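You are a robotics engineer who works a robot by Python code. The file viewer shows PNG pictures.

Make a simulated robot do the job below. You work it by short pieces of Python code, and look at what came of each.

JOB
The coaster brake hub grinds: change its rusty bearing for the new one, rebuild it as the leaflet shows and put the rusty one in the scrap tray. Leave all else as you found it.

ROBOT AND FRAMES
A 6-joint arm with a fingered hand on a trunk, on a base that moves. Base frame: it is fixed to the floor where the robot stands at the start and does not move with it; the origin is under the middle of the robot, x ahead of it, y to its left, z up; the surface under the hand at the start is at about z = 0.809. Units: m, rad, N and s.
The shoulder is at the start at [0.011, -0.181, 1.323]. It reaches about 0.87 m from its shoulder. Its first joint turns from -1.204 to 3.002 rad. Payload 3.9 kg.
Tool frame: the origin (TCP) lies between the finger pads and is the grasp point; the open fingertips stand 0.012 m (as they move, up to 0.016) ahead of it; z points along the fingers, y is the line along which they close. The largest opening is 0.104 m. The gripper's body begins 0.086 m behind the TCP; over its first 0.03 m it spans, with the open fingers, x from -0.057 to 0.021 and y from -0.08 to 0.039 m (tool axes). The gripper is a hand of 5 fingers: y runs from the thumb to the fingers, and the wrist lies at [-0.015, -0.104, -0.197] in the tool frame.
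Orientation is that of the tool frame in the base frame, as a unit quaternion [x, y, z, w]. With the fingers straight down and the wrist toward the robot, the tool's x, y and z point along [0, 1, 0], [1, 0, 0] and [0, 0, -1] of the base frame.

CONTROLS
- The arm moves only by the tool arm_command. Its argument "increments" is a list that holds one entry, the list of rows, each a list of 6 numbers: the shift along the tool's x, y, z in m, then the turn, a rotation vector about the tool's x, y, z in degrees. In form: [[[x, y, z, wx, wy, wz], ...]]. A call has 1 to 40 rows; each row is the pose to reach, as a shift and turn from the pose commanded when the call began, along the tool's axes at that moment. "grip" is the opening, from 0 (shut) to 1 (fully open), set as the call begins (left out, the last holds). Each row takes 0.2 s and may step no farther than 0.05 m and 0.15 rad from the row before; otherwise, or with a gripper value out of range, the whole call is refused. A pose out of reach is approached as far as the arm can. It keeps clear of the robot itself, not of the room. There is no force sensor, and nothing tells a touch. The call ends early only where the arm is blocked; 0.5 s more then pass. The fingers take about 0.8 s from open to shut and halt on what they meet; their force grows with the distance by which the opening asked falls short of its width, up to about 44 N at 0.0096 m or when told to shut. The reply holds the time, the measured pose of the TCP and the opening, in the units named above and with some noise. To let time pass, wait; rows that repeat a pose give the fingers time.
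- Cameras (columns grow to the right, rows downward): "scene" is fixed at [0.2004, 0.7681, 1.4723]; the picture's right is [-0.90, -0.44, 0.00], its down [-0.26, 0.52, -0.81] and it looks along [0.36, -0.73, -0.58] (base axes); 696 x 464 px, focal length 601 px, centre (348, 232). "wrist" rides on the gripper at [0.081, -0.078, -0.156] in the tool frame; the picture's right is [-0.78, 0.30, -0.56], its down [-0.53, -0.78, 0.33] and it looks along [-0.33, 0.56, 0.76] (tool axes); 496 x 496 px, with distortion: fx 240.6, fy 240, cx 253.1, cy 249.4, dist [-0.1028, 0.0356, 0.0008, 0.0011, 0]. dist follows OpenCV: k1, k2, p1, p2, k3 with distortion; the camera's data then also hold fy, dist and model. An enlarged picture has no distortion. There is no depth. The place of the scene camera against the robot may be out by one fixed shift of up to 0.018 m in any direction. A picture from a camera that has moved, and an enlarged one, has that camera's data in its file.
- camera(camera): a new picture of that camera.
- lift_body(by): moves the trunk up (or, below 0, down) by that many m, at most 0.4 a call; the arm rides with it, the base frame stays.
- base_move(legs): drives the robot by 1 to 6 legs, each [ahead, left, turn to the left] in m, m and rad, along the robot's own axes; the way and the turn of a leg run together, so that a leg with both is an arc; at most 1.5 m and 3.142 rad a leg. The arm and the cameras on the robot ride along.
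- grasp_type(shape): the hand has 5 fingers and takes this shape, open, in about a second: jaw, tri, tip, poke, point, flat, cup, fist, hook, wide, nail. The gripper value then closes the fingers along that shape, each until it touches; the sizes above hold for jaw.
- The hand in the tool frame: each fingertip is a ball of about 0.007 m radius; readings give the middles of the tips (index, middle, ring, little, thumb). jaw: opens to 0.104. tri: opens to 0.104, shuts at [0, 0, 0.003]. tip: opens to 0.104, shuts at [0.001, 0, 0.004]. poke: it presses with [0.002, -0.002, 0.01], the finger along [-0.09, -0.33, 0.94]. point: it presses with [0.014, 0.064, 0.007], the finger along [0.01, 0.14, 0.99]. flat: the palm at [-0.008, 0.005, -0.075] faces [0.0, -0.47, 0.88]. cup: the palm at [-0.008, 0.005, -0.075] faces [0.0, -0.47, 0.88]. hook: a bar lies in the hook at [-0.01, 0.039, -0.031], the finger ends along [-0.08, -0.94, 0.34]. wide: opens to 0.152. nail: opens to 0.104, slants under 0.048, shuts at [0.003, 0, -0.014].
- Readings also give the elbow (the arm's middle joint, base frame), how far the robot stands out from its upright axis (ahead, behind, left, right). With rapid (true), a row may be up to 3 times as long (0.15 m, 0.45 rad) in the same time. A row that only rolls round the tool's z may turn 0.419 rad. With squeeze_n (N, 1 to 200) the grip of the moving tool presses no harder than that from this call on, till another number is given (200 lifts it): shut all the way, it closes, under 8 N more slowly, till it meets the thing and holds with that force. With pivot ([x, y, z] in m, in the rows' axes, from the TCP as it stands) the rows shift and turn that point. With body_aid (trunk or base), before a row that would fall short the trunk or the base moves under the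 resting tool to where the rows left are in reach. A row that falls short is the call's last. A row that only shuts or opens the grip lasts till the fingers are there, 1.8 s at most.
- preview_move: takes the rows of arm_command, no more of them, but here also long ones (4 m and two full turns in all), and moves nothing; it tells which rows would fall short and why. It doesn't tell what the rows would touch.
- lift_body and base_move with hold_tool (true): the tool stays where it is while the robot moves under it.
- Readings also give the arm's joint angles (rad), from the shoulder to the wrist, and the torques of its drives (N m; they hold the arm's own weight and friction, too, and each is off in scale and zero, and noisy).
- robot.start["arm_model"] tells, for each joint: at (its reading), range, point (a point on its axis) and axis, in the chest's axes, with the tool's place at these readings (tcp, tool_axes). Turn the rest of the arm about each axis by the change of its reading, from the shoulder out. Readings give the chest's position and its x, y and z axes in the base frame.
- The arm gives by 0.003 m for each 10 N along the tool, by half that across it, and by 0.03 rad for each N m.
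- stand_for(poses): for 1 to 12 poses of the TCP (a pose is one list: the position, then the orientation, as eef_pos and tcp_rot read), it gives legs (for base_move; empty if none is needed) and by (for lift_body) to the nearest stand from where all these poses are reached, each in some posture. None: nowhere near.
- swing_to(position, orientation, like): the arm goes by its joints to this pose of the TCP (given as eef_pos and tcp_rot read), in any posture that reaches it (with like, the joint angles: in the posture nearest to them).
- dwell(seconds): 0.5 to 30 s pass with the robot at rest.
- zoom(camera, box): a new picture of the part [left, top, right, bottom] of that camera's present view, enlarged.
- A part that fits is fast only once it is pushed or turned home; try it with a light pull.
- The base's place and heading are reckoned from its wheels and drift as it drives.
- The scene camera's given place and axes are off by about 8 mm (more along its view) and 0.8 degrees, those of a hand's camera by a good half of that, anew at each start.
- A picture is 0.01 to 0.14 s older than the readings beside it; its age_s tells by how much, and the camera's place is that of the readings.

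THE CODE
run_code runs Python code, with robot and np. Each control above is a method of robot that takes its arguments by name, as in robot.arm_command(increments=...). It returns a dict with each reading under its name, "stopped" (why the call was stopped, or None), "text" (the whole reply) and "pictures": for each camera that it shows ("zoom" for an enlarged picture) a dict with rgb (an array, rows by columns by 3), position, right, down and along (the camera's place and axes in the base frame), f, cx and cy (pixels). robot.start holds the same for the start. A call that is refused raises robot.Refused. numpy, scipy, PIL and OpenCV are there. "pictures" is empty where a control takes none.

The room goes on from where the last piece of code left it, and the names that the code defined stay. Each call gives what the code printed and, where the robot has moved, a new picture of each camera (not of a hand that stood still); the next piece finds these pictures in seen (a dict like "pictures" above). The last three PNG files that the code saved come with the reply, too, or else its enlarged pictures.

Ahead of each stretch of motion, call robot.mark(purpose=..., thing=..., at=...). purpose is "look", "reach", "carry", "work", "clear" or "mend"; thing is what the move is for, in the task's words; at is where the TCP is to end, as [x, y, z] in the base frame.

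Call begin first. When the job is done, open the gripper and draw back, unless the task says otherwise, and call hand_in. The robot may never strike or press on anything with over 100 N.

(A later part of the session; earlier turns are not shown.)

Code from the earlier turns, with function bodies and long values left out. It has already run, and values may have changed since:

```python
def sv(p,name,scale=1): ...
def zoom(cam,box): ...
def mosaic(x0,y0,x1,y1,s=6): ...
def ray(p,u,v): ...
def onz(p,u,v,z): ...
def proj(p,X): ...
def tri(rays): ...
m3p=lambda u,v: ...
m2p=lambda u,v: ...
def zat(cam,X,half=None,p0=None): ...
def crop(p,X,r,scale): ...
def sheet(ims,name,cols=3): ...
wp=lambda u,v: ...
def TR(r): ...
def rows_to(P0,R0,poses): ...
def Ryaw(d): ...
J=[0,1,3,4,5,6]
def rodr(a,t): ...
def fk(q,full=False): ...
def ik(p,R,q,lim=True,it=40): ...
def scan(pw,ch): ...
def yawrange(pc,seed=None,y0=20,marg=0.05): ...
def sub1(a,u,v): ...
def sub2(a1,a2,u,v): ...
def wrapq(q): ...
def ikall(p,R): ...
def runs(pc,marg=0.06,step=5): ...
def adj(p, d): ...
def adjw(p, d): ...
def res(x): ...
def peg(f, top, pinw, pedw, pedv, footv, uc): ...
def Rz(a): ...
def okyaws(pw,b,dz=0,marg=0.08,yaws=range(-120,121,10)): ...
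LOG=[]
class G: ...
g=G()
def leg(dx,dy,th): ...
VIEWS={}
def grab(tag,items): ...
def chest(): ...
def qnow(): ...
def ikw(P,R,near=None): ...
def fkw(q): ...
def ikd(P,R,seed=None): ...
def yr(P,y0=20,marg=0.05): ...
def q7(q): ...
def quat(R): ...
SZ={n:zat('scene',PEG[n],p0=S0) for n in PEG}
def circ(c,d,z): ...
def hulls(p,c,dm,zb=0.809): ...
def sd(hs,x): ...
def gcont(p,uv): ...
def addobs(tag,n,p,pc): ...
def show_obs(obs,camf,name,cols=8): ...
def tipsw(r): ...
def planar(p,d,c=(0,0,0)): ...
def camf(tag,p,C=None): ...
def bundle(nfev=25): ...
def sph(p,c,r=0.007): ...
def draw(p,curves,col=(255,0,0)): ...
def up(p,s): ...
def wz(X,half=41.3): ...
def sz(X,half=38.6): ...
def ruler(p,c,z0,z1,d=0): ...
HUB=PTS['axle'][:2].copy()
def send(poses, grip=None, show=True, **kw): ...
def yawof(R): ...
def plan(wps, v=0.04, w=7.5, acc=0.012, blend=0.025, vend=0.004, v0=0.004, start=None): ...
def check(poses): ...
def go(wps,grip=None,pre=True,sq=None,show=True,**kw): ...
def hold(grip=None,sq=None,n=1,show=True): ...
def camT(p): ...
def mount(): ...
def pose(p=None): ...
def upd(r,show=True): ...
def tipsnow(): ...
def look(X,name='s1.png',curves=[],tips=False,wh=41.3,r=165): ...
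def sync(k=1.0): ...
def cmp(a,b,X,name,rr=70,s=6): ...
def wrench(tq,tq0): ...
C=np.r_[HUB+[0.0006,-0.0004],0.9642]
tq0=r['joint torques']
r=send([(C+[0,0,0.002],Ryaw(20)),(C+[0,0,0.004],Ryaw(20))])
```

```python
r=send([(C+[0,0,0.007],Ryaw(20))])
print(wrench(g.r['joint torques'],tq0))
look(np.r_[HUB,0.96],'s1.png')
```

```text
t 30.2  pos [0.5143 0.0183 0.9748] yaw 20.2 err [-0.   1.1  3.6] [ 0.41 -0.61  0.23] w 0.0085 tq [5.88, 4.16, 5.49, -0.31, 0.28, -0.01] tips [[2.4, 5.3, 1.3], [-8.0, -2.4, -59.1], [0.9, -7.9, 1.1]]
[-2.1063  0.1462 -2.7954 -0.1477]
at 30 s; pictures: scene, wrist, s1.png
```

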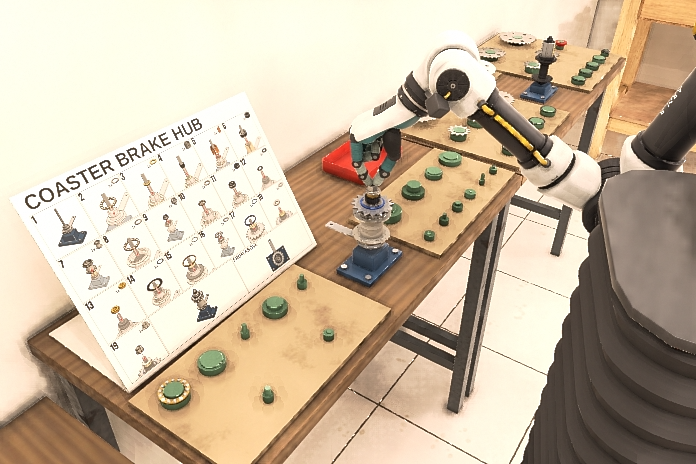

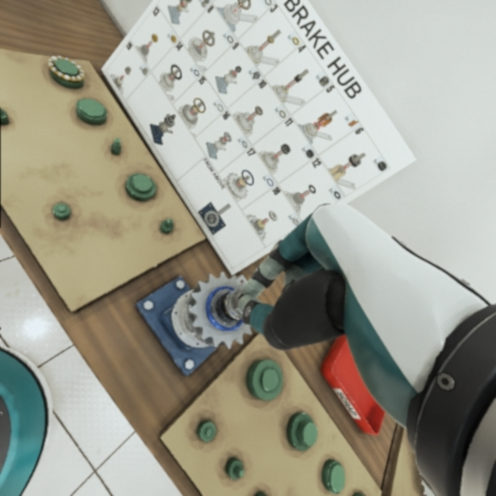

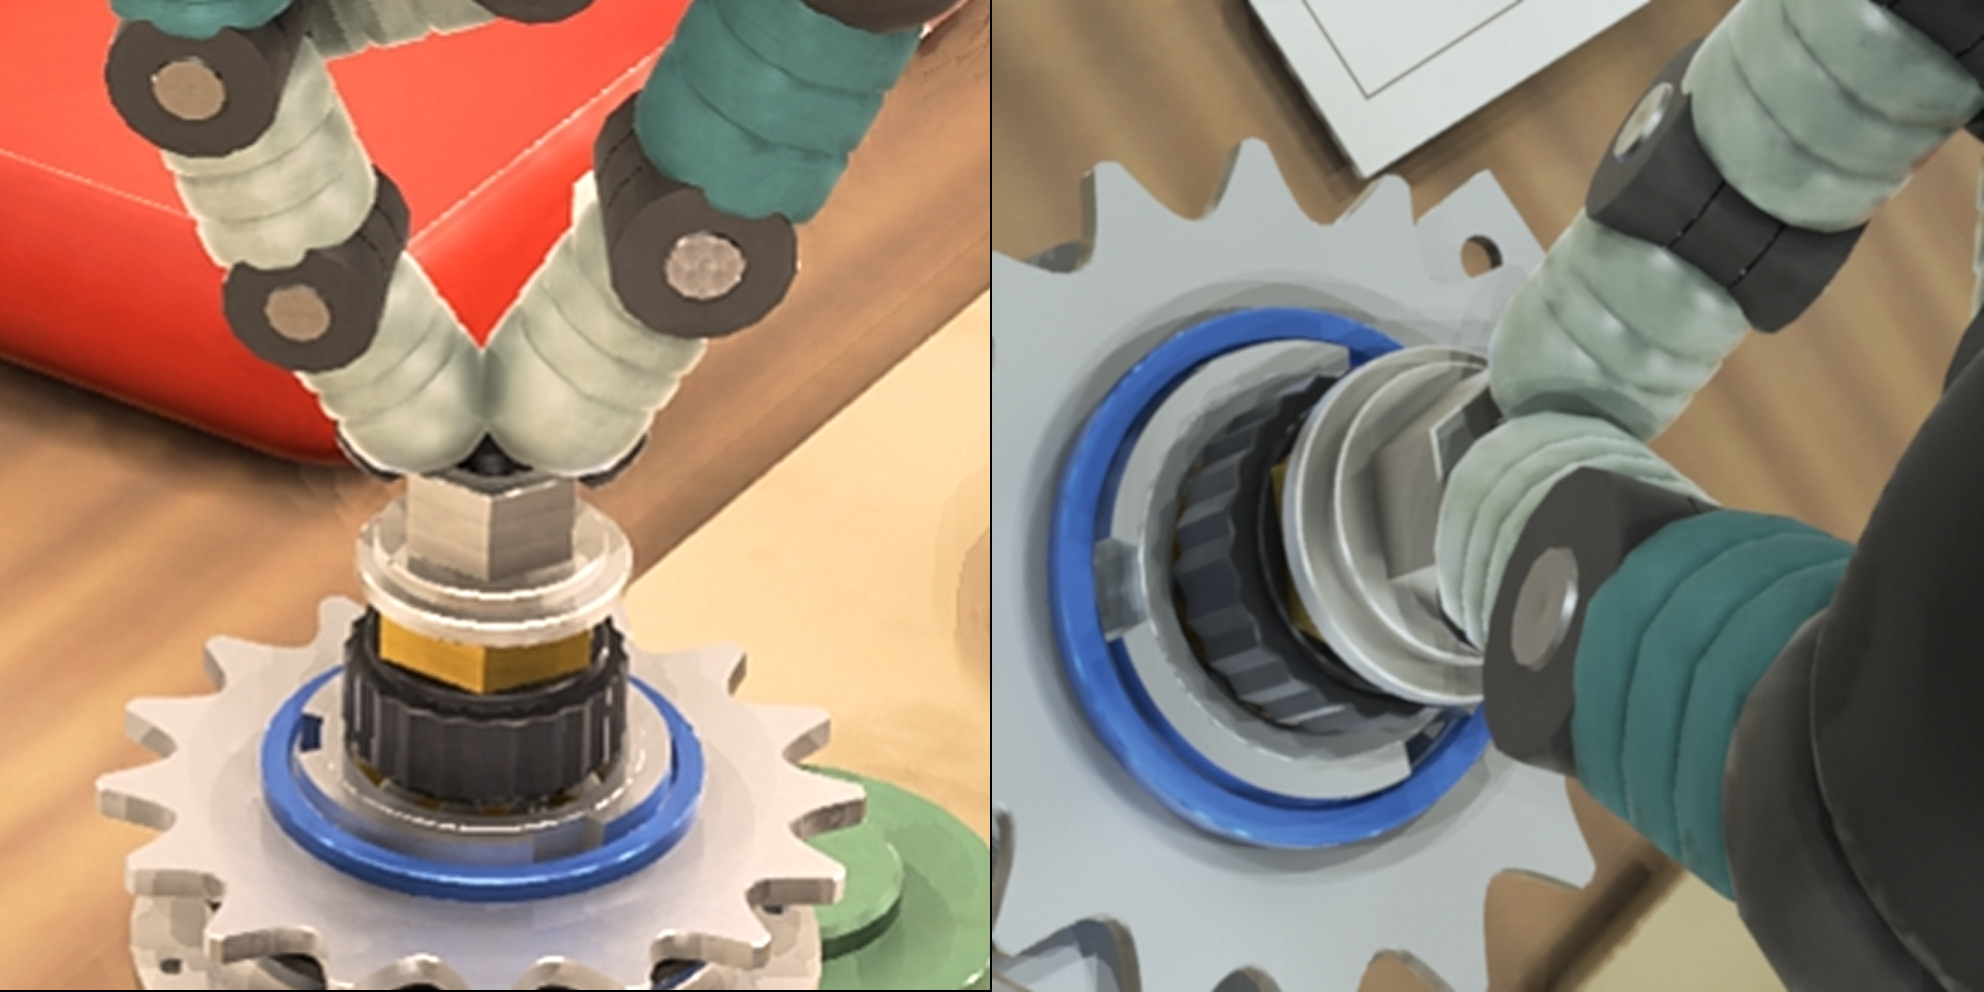

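```python
for i,L in enumerate(LOG):
    if 'cam' in L:print(L['time_s'],L['cam'][0],L['joint torques'])
def hexa(c,af,z,a0):
    a=np.radians(a0+60*np.arange(6));return np.c_[c[0]+af/np.sqrt(3)*np.cos(a),c[1]+af/np.sqrt(3)*np.sin(a),np.full(6,z)]
model=[circ(HUB,0.007,0.9684),hexa(HUB,0.015,0.9645,-9),hexa(HUB,0.015,0.9552,-9),circ(HUB,0.0205,0.9552),circ(HUB,0.0245,0.9535),circ(HUB,0.0245,0.9515),hexa(HUB,0.019,0.9455,-9),circ(HUB,0.0215,0.9455),circ(HUB,0.0255,0.944),circ(HUB,0.0255,0.934),circ(HUB,0.040,0.9305),circ(HUB,0.034,0.9325),circ(HUB,0.069,0.928)]
a=crop(camf('S',SZ['hub']),np.r_[HUB,0.945],130,7)
sheet([draw(a,model)],'s1.png')
b=up(camf('v2',VIEWS['v2']['z']['hub']),3);sheet([draw(b,model)],'s2.png')
```

```text
12.9 [0.5101 0.0211 0.9694] [10.2, 10.05, -0.61, 5.81, -0.6, 0.56, -0.15]
15.3 [0.5115 0.0203 0.9737] [7.49, 4.83, -0.39, 7.05, -0.48, 0.99, -0.06]
16.0 [0.5156 0.0176 0.9655] [6.44, 4.84, -0.52, 7.29, -0.43, 0.93, -0.01]
17.7 [0.5167 0.0142 0.9654] [6.49, 1.73, -0.24, 6.83, 0.65, 1.03, -0.03]
19.1 [0.5085 0.0189 0.9715] [8.47, 5.97, -0.14, 5.68, -0.85, 2.63, -0.15]
20.4 [0.5141 0.0167 0.9714] [6.7, 4.62, -0.34, 6.38, -0.44, 0.95, -0.03]
21.3 [0.5142 0.0168 0.9713] [6.73, 4.51, -0.45, 7.1, -0.55, 0.86, -0.06]
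23.0 [0.5122 0.0182 0.9658] [6.61, 3.74, -0.27, 6.76, -0.53, 0.9, -0.04]
24.5 [0.5146 0.0178 0.9655] [5.72, 4.55, -0.9, 5.65, -0.37, 0.43, -0.08]
26.0 [0.5116 0.0224 0.9634] [6.83, 12.71, -0.55, 4.65, -2.74, 1.28, -0.35]
27.4 [0.5138 0.0185 0.9633] [6.52, 4.37, 0.04, 6.92, -0.44, 0.98, -0.11]
28.5 [0.5142 0.018  0.9652] [5.57, 4.65, -0.68, 6.28, -0.3, 0.46, -0.08]
29.5 [0.5126 0.0185 0.9664] [8.53, 2.84, -0.73, 8.99, -0.43, 1.52, 0.04]
30.2 [0.5143 0.0183 0.9748] [5.88, 4.16, -0.47, 5.49, -0.31, 0.28, -0.01]
at 30 s; pictures: s1.png, s2.png
```

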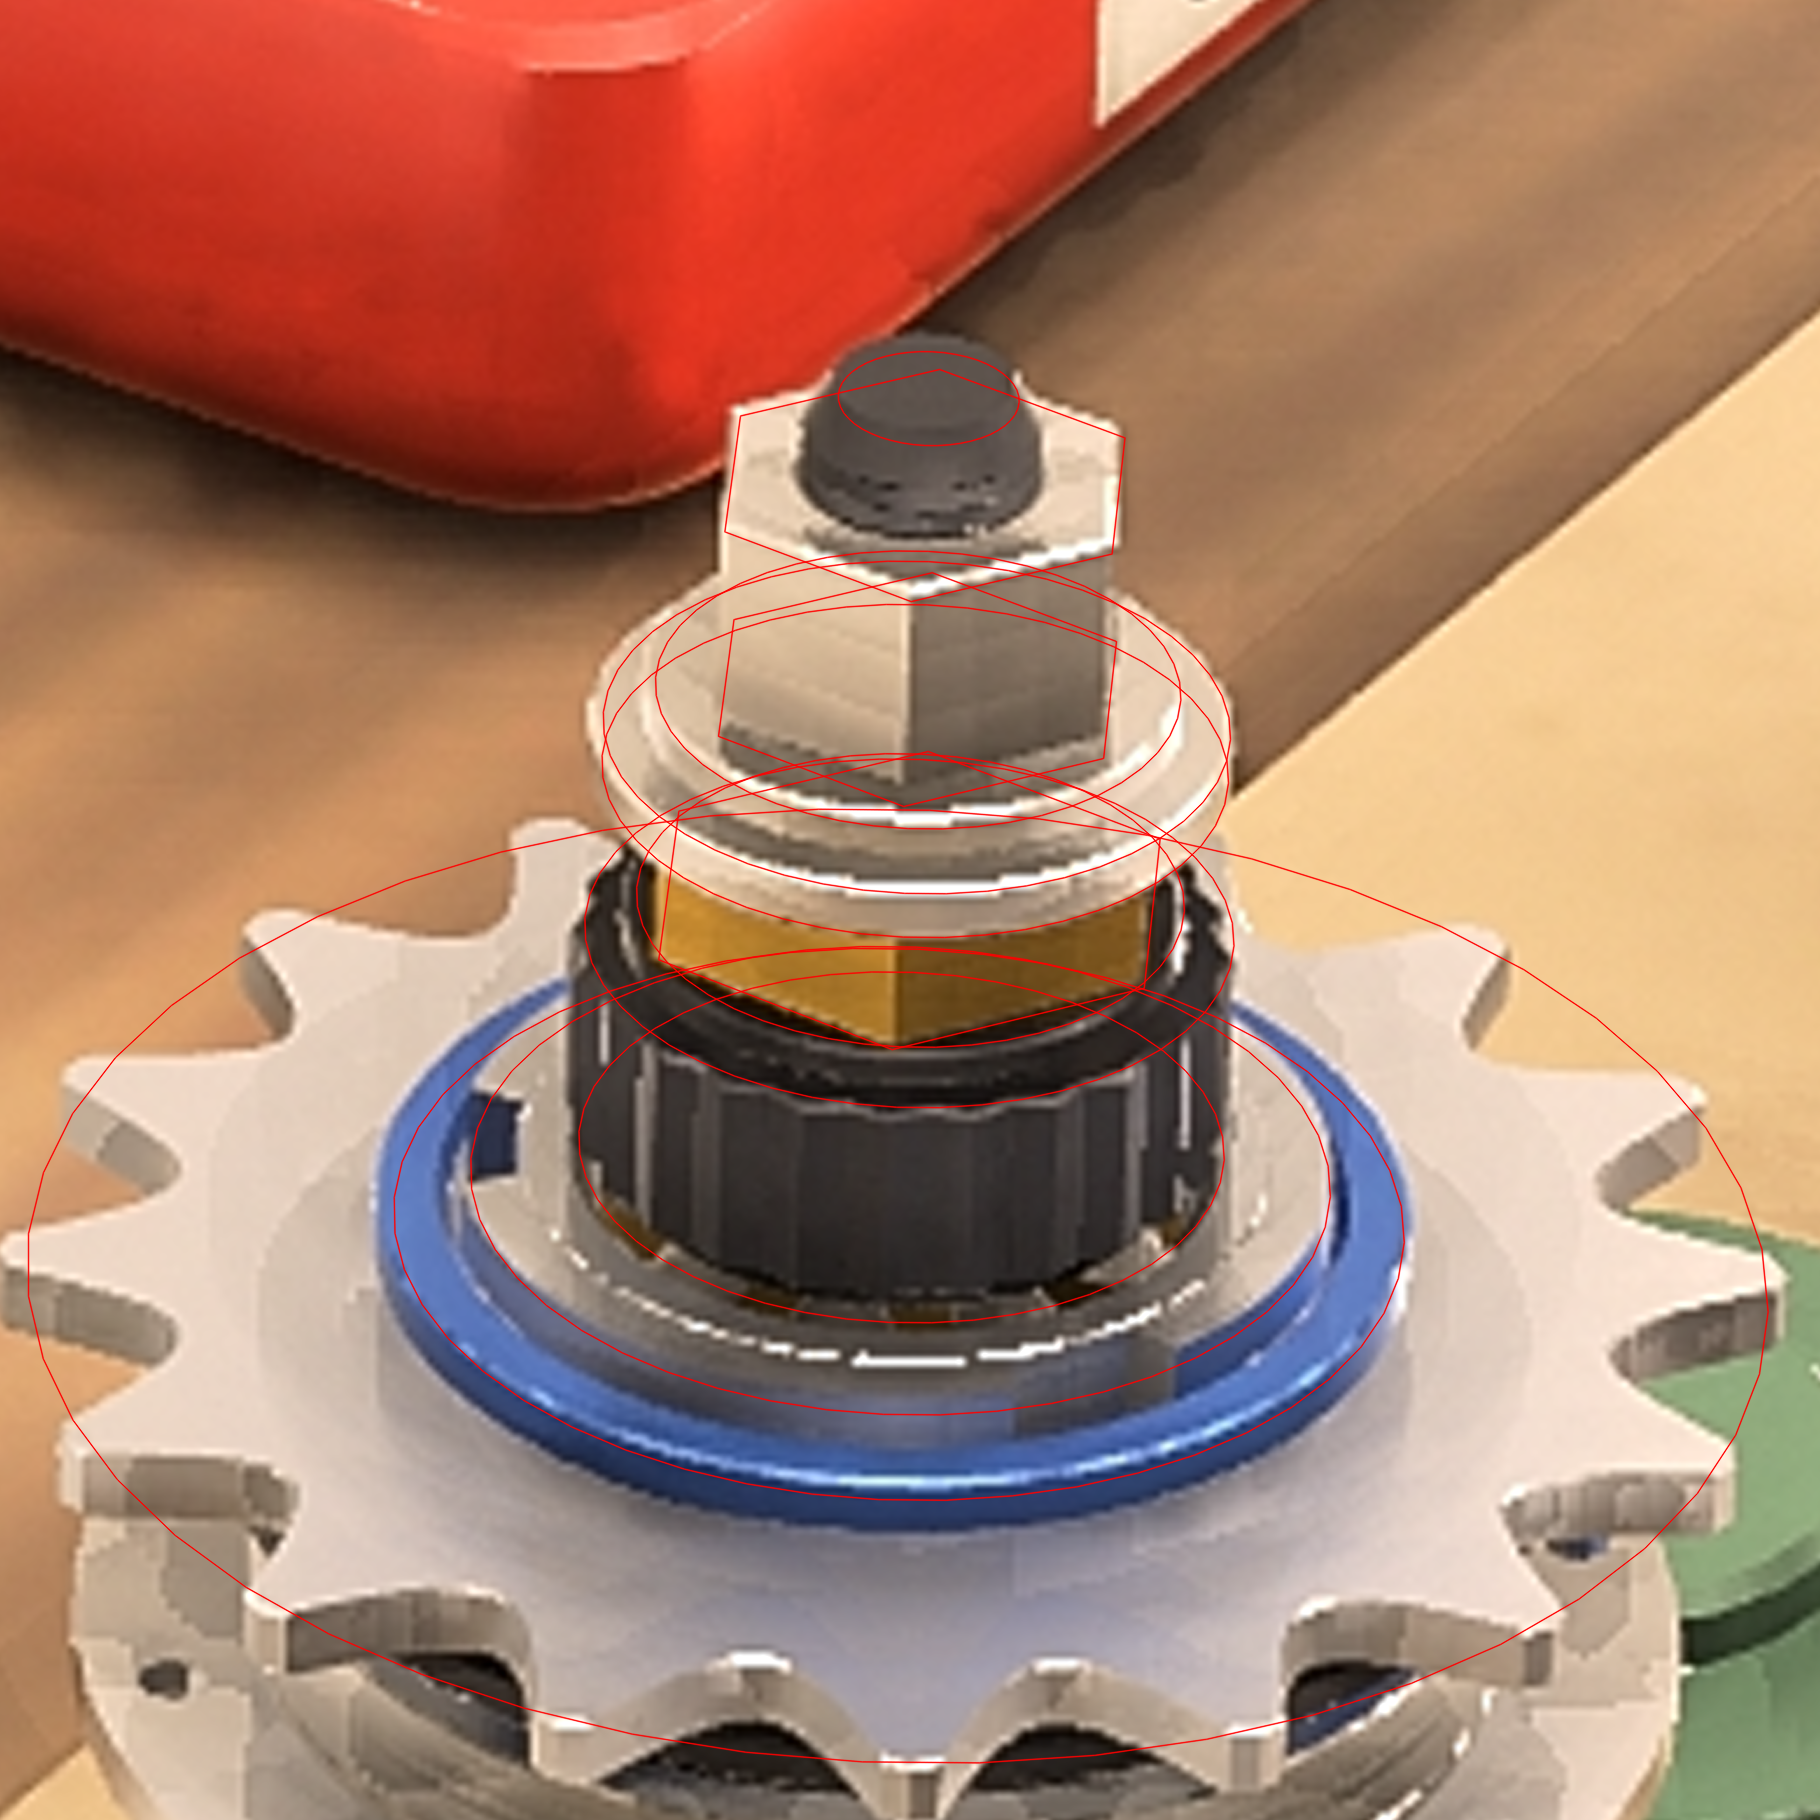

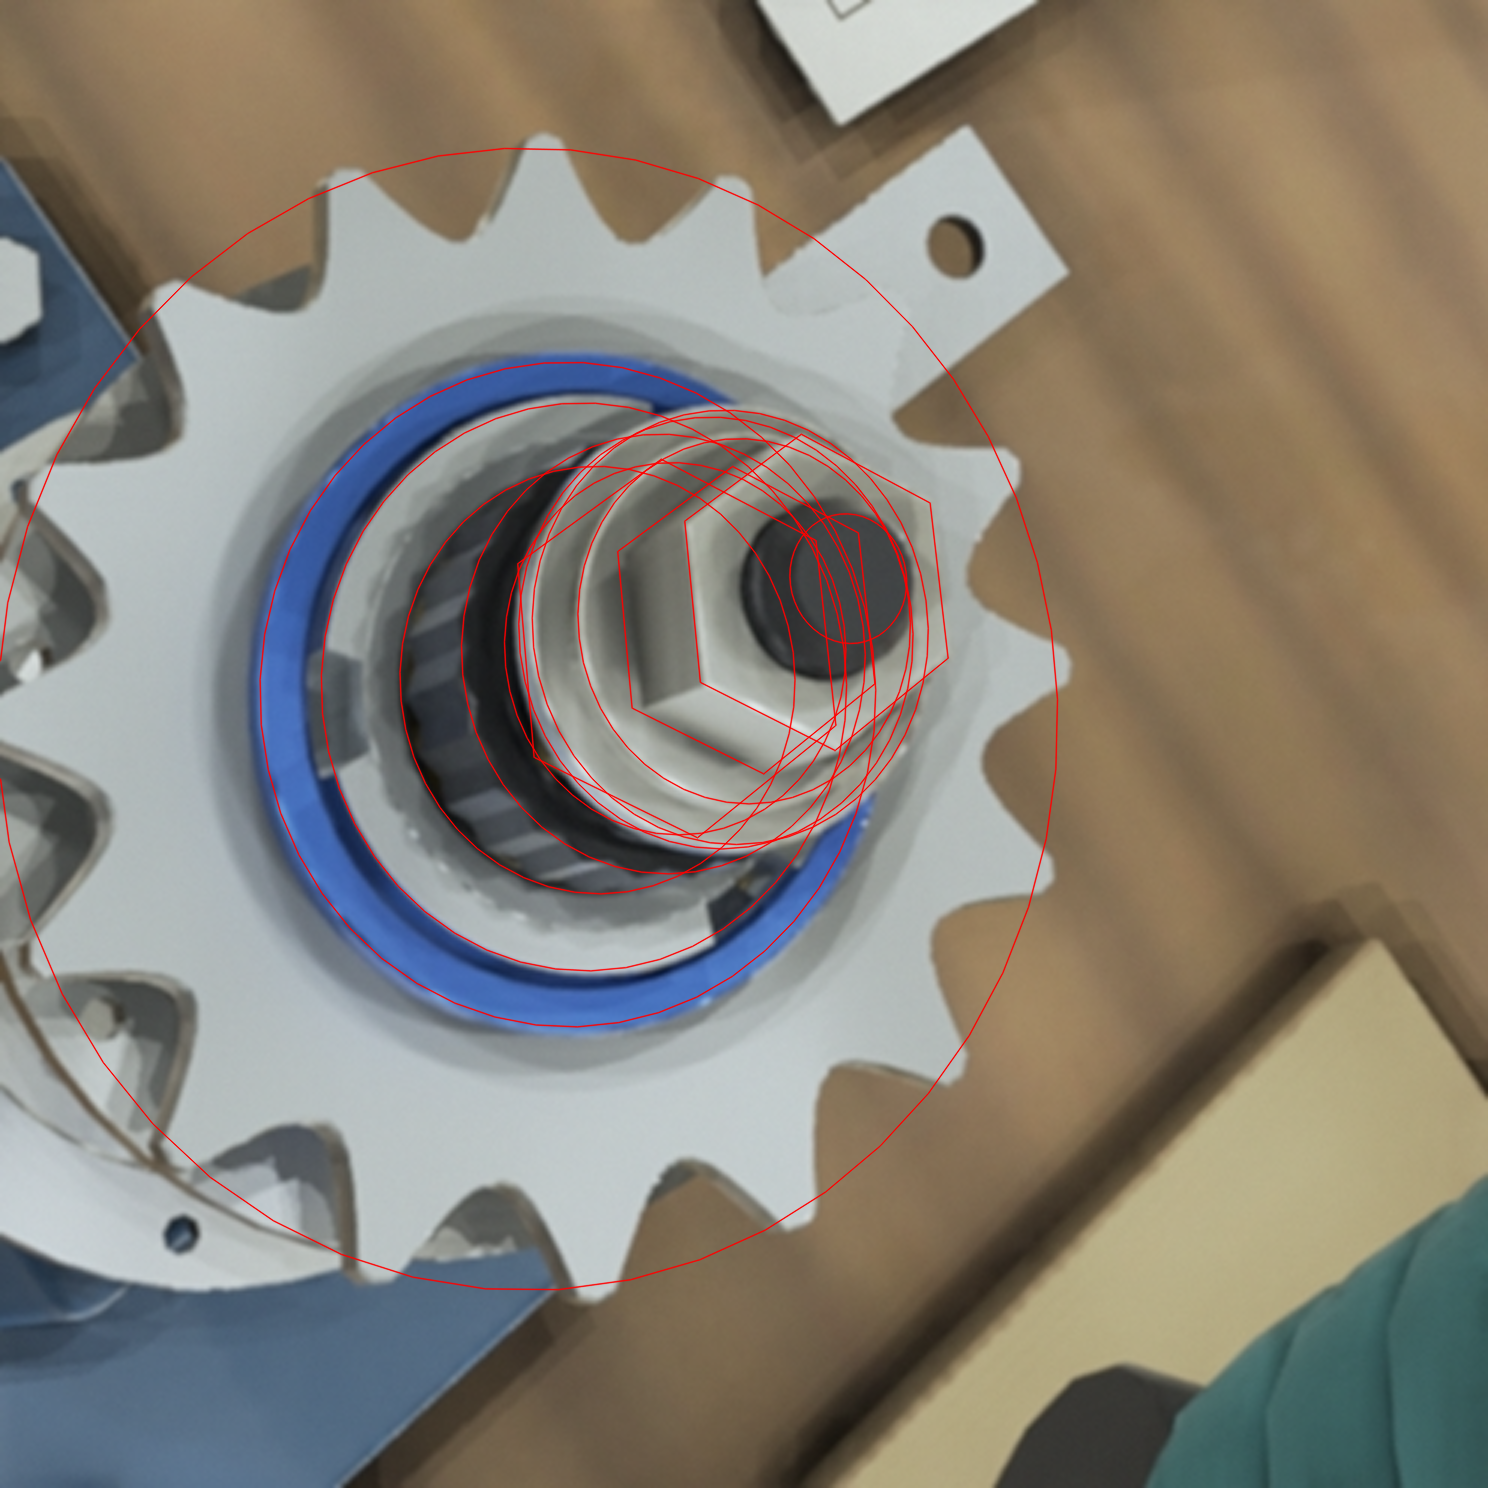

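```python
robot.mark(purpose='reach',thing='axle nut and its washer',at=[*HUB,0.952])
C=np.r_[HUB+[0.0006,-0.0006],0.9515]
ps=[(g.P,g.R),(g.P,g.R)]+plan([(*C,20,0.008)])
r=send(ps,grip=0.36);tq0=r['joint torques']
r=hold(grip=0.0,sq=18)
print(wrench(g.r['joint torques'],tq0))
look(np.r_[HUB,0.955],'s1.png')
```

```text
t 32.2  pos [0.5131 0.0189 0.9505] yaw 20.3 err [-1.2  2.  -1. ] [ 0.24 -0.06  0.25] w 0.037 tq [6.44, 3.47, 6.76, -0.63, 1.02, -0.06] tips [[-0.3, 25.8, 4.0], [-9.0, -2.8, -47.2], [-0.1, -26.8, 3.6]]
t 34.0  pos [0.5136 0.0192 0.9509] yaw 20.2 err [-0.7  2.3 -0.6] [ 0.26 -0.16  0.25] w 0.0161 tq [5.71, 4.31, 6.27, -0.52, 0.1, -0.13] tips [[-0.5, 14.0, 4.3], [-7.4, -2.6, -53.1], [-0.1, -16.5, 3.7]]
[-4.5749 -0.6554 -0.0145  0.066 ]
at 34 s; pictures: scene, wrist, s1.png
```

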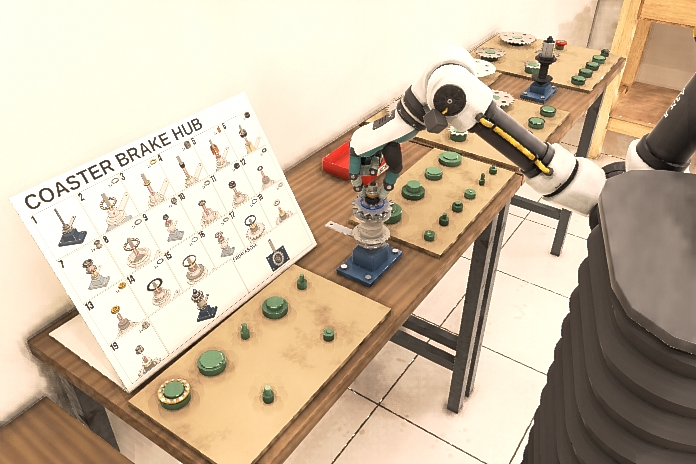

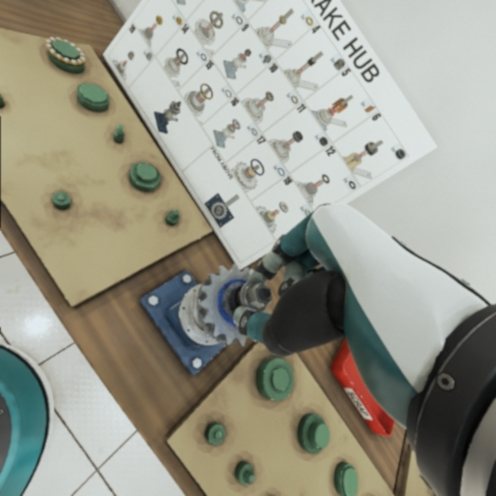

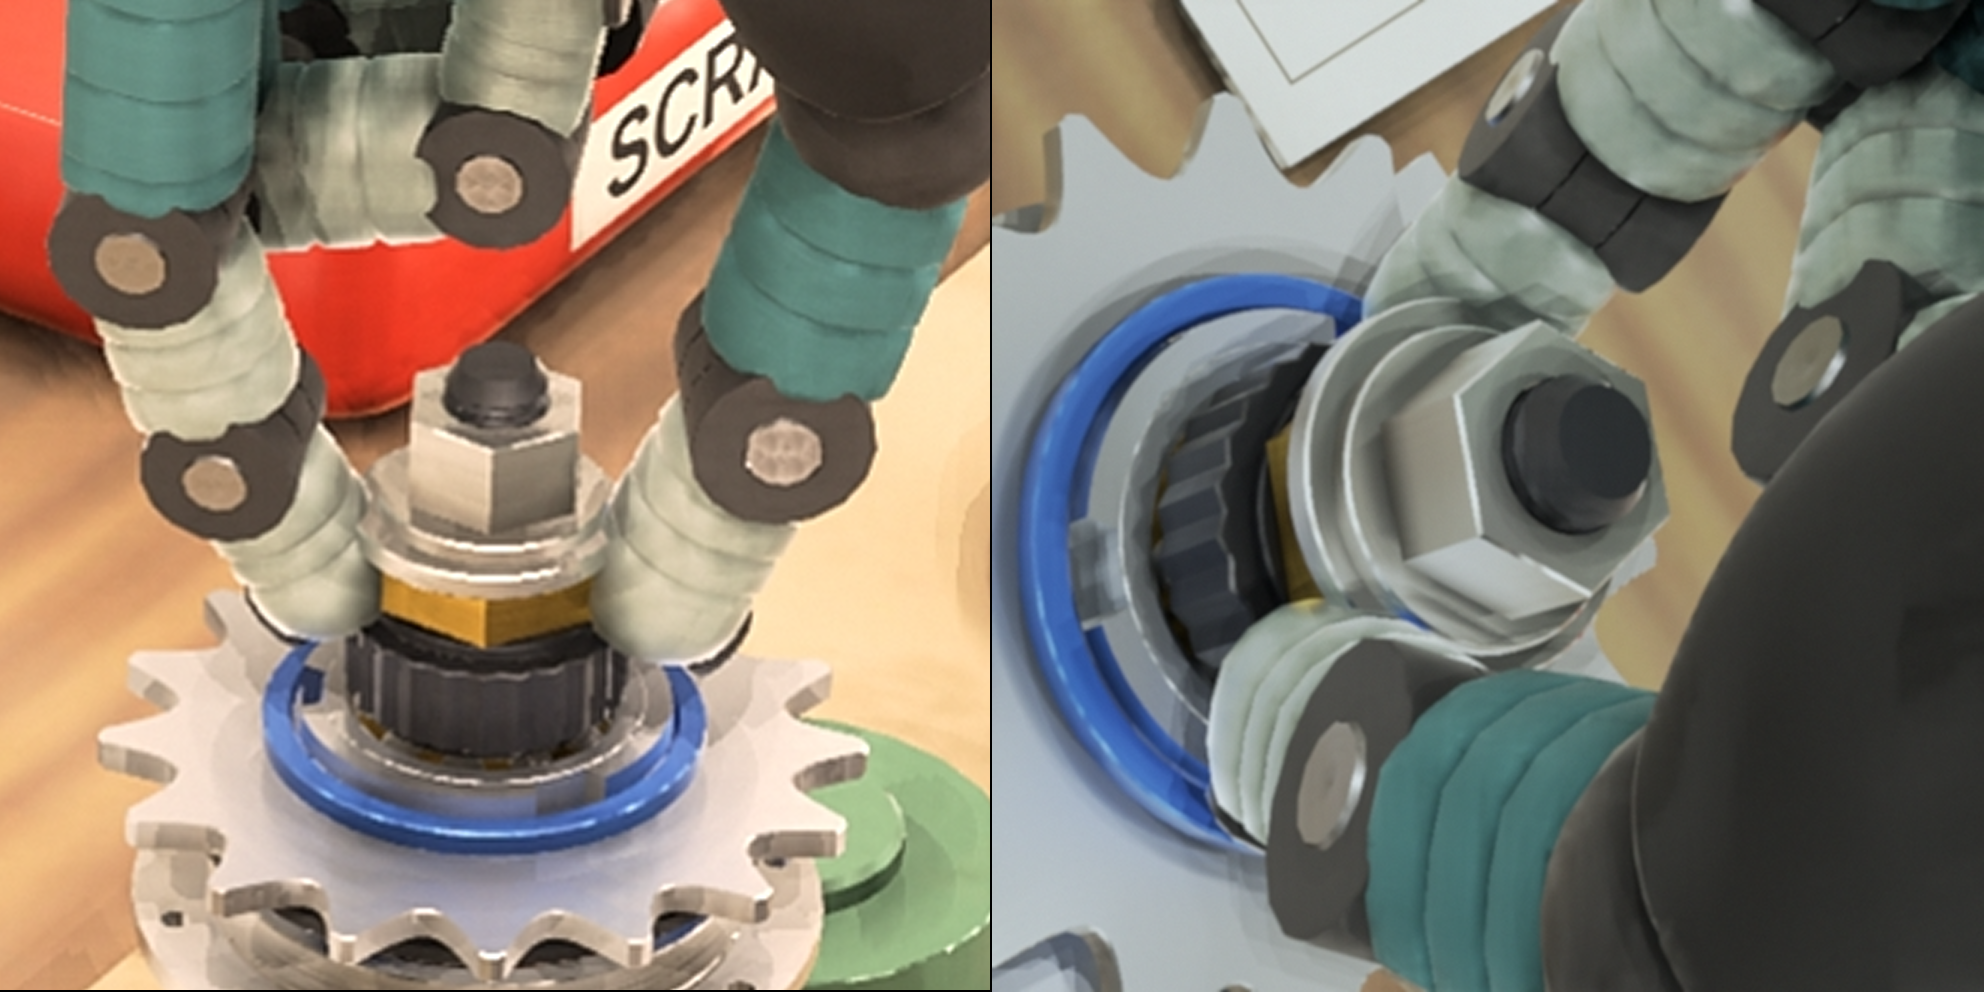

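```python
robot.mark(purpose='work',thing='axle nut and its washer',at=(C+[0,0,0.004]).tolist())
r=send([(C+[0,0,0.002],Ryaw(20)),(C+[0,0,0.004],Ryaw(20))])
print(wrench(g.r['joint torques'],tq0))
look(np.r_[HUB,0.955],'s1.png')
```

```text
t 34.8  pos [0.5143 0.0187 0.9521] yaw 20.4 err [-0.   1.8 -3.4] [0.12 0.27 0.36] w 0.016 tq [7.24, 7.14, 8.69, -1.29, 0.77, -0.12] tips [[-0.5, 14.0, 4.3], [-8.5, -2.6, -59.1], [0.7, -15.5, 2.9]]
[-3.6969 -3.0119  6.0201  0.014 ]
at 35 s; pictures: scene, wrist, s1.png
```

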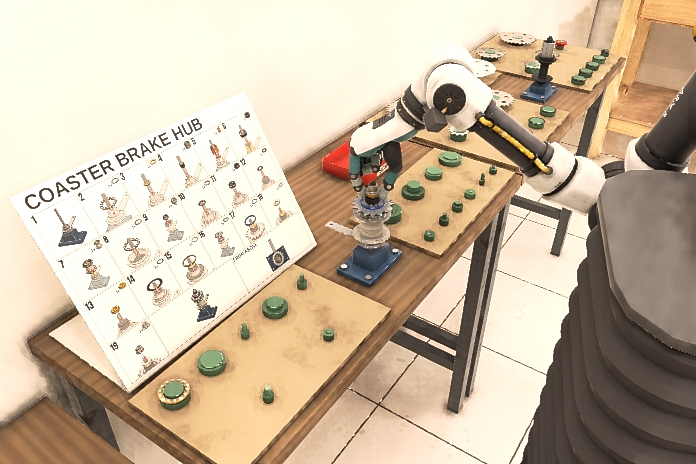

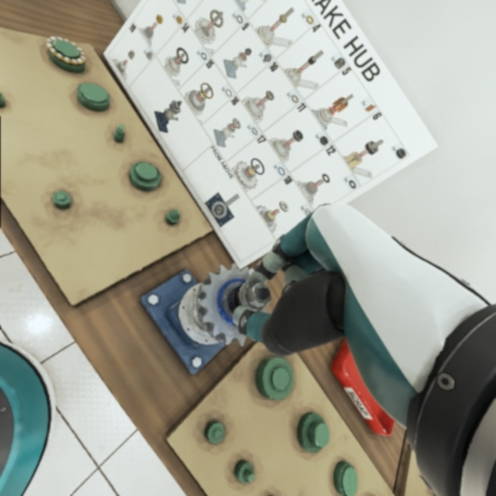

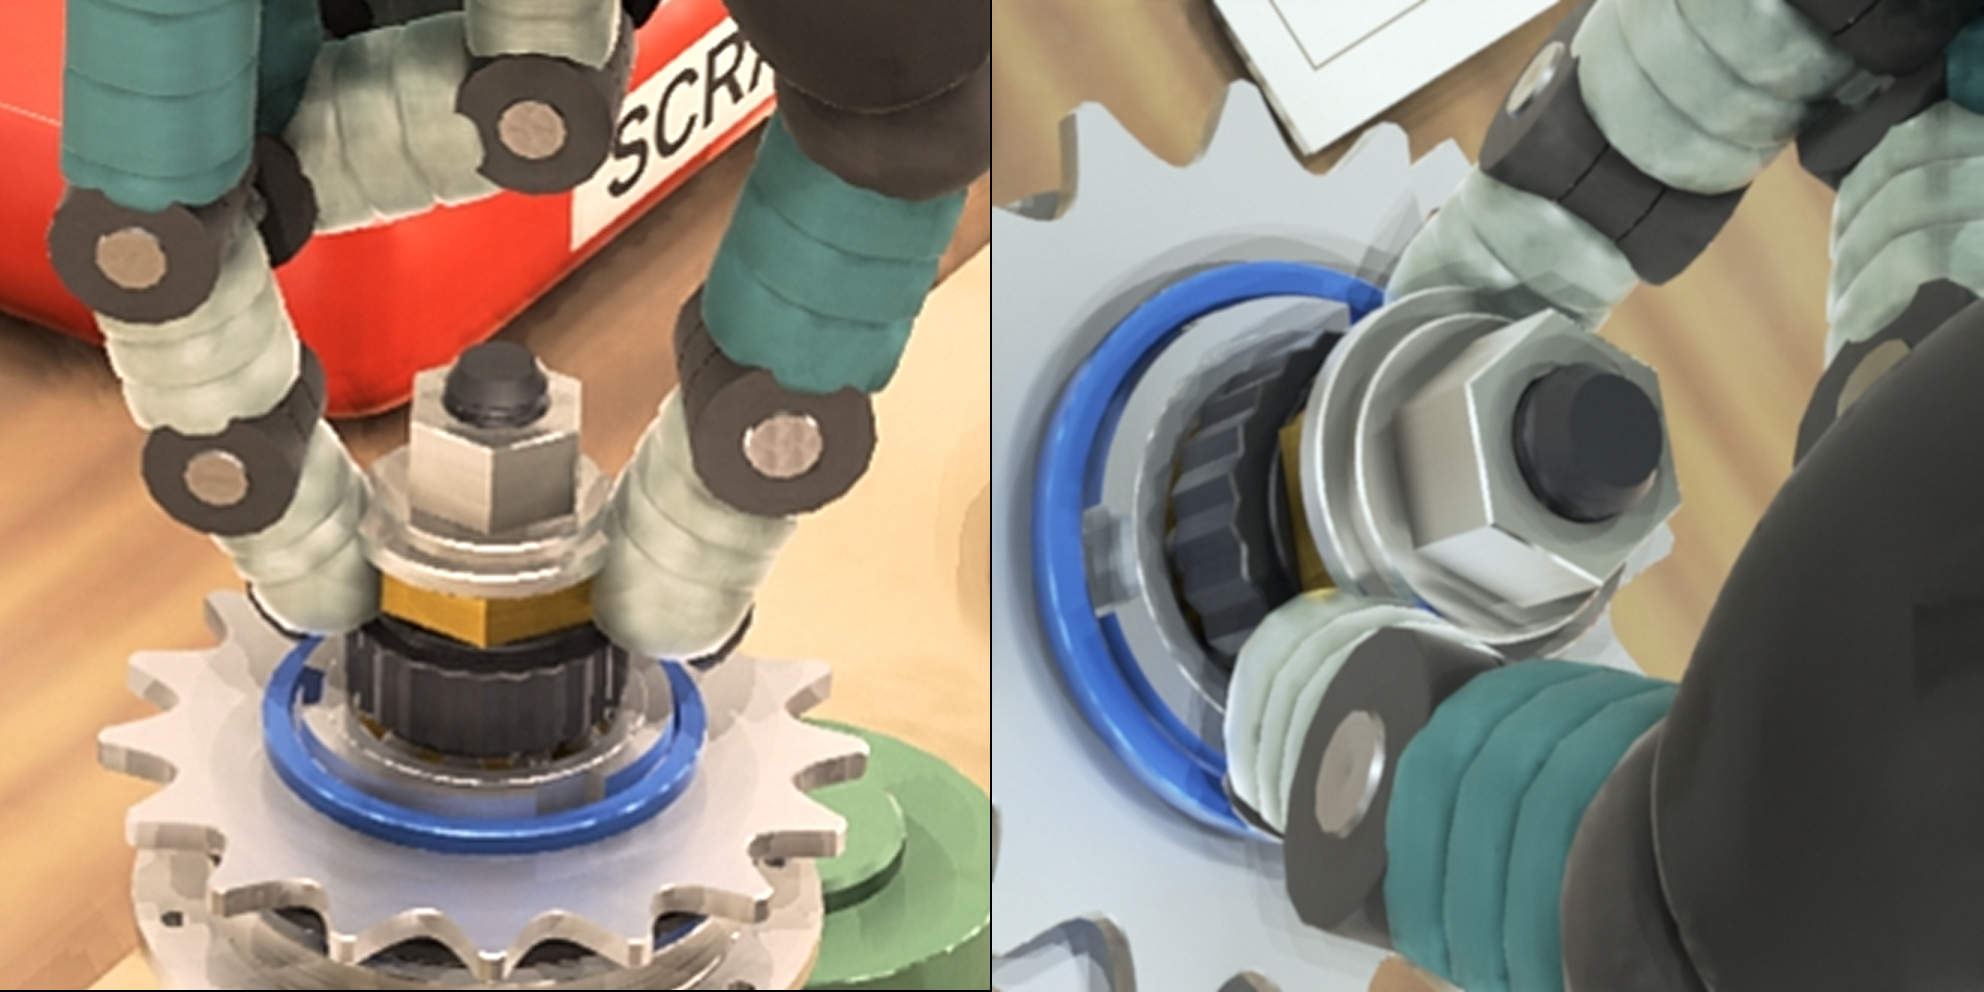

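```python
r=send([(C+[0,0,0.006],Ryaw(20)),(C+[0,0,0.008],Ryaw(20))])
print(wrench(g.r['joint torques'],tq0))
look(np.r_[HUB,0.955],'s1.png')
```

```text
t 35.3  pos [0.5127 0.0173 0.9526] yaw 20.2 err [-1.6  0.4 -6.9] [0.07 0.48 0.23] w 0.0157 tq [8.93, 8.04, 10.74, -1.72, 1.01, -0.15] tips [[0.8, 14.2, 4.1], [-8.3, -1.7, -58.4], [0.7, -15.5, 2.9]]
[-5.1154 -4.4598 11.8429  0.051 ]
at 35 s; pictures: scene, wrist, s1.png
```

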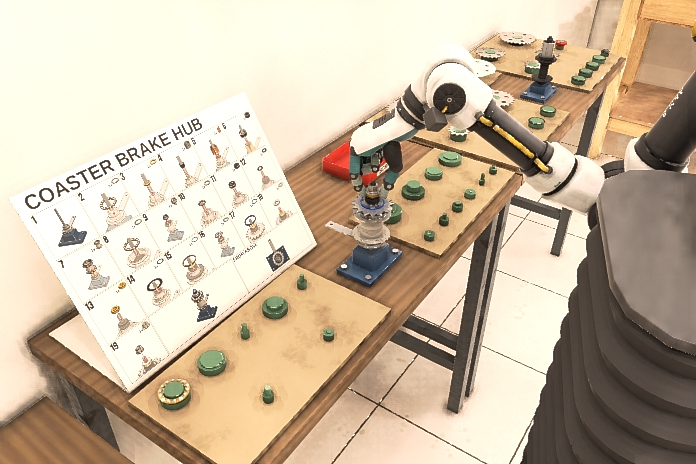

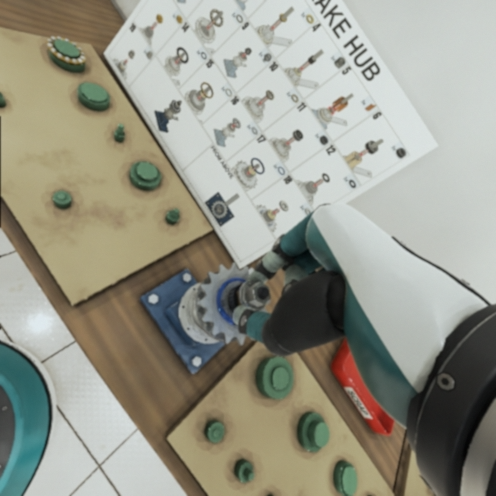

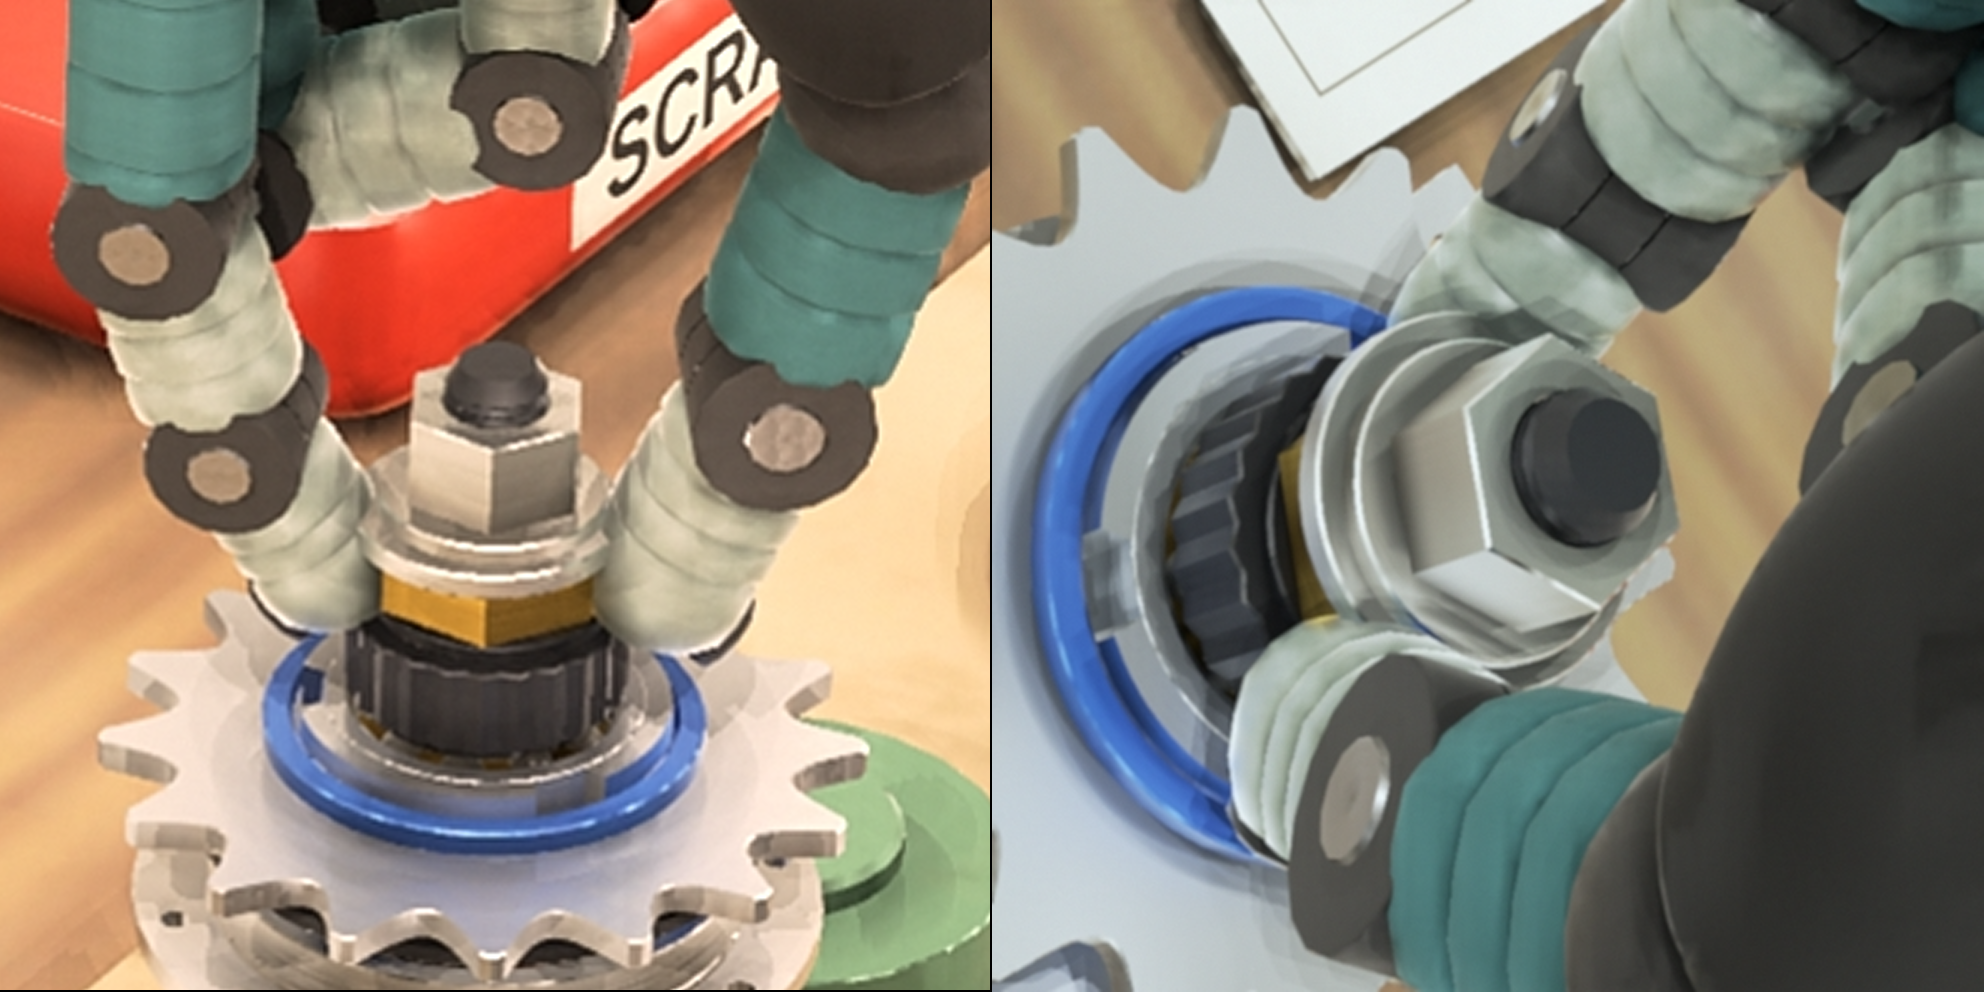

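```python
r=send([(C+[0,0,0.0105],Ryaw(20)),(C+[0,0,0.013],Ryaw(20))])
print(wrench(g.r['joint torques'],tq0))
look(np.r_[HUB,0.955],'s1.png')
```

```text
t 36.0  pos [0.5129 0.0165 0.9548] yaw 20.3 err [-1.4 -0.5 -9.7] [0.07 0.93 0.31] w 0.0148 tq [11.76, 7.61, 13.49, -2.0, 2.11, -0.08] tips [[1.8, 14.6, 4.5], [-8.3, -1.7, -58.4], [0.7, -15.5, 2.9]]
[-2.8698 -4.1947 18.472   0.0432]
at 36 s; pictures: scene, wrist, s1.png
```

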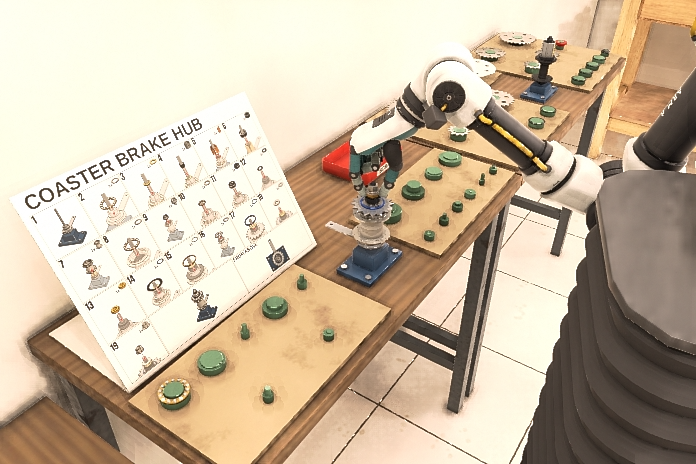

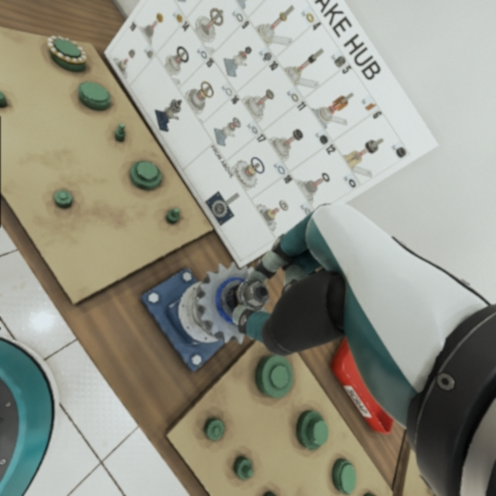

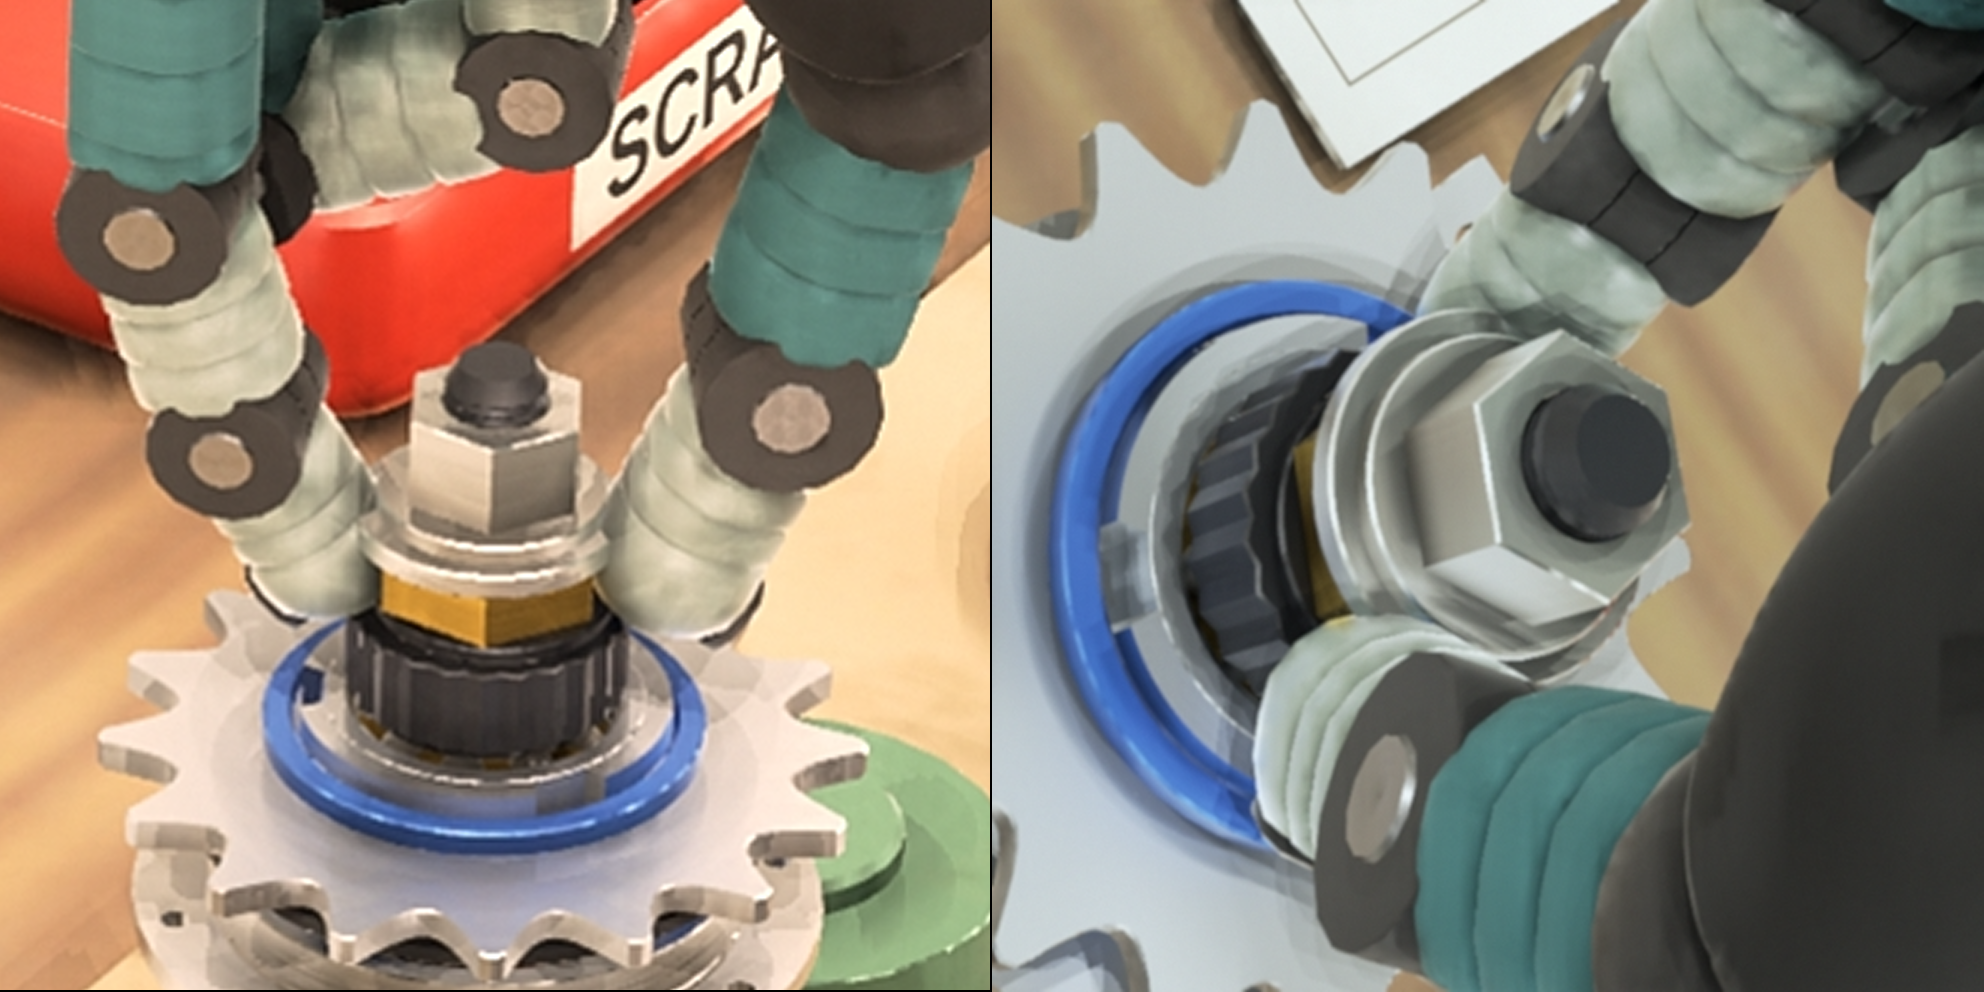

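```python
r=send([(C+[0,0,0.015],Ryaw(20)),(C+[0,0,0.017],Ryaw(20))])
print(wrench(g.r['joint torques'],tq0))
look(np.r_[HUB,0.955],'s1.png')
```

```text
t 36.9  pos [0.5147 0.0176 0.9665] yaw 20.2 err [ 0.4  0.6 -2. ] [ 0.17 -0.03  0.15] w 0.011 tq [7.66, 5.6, 8.16, -0.57, 1.02, -0.05] tips [[1.2, 9.1, 3.3], [-7.7, -1.8, -58.3], [-0.2, -12.0, 1.8]]
[-2.3648  0.1597  4.2058  0.0519]
at 37 s; pictures: scene, wrist, s1.png
```

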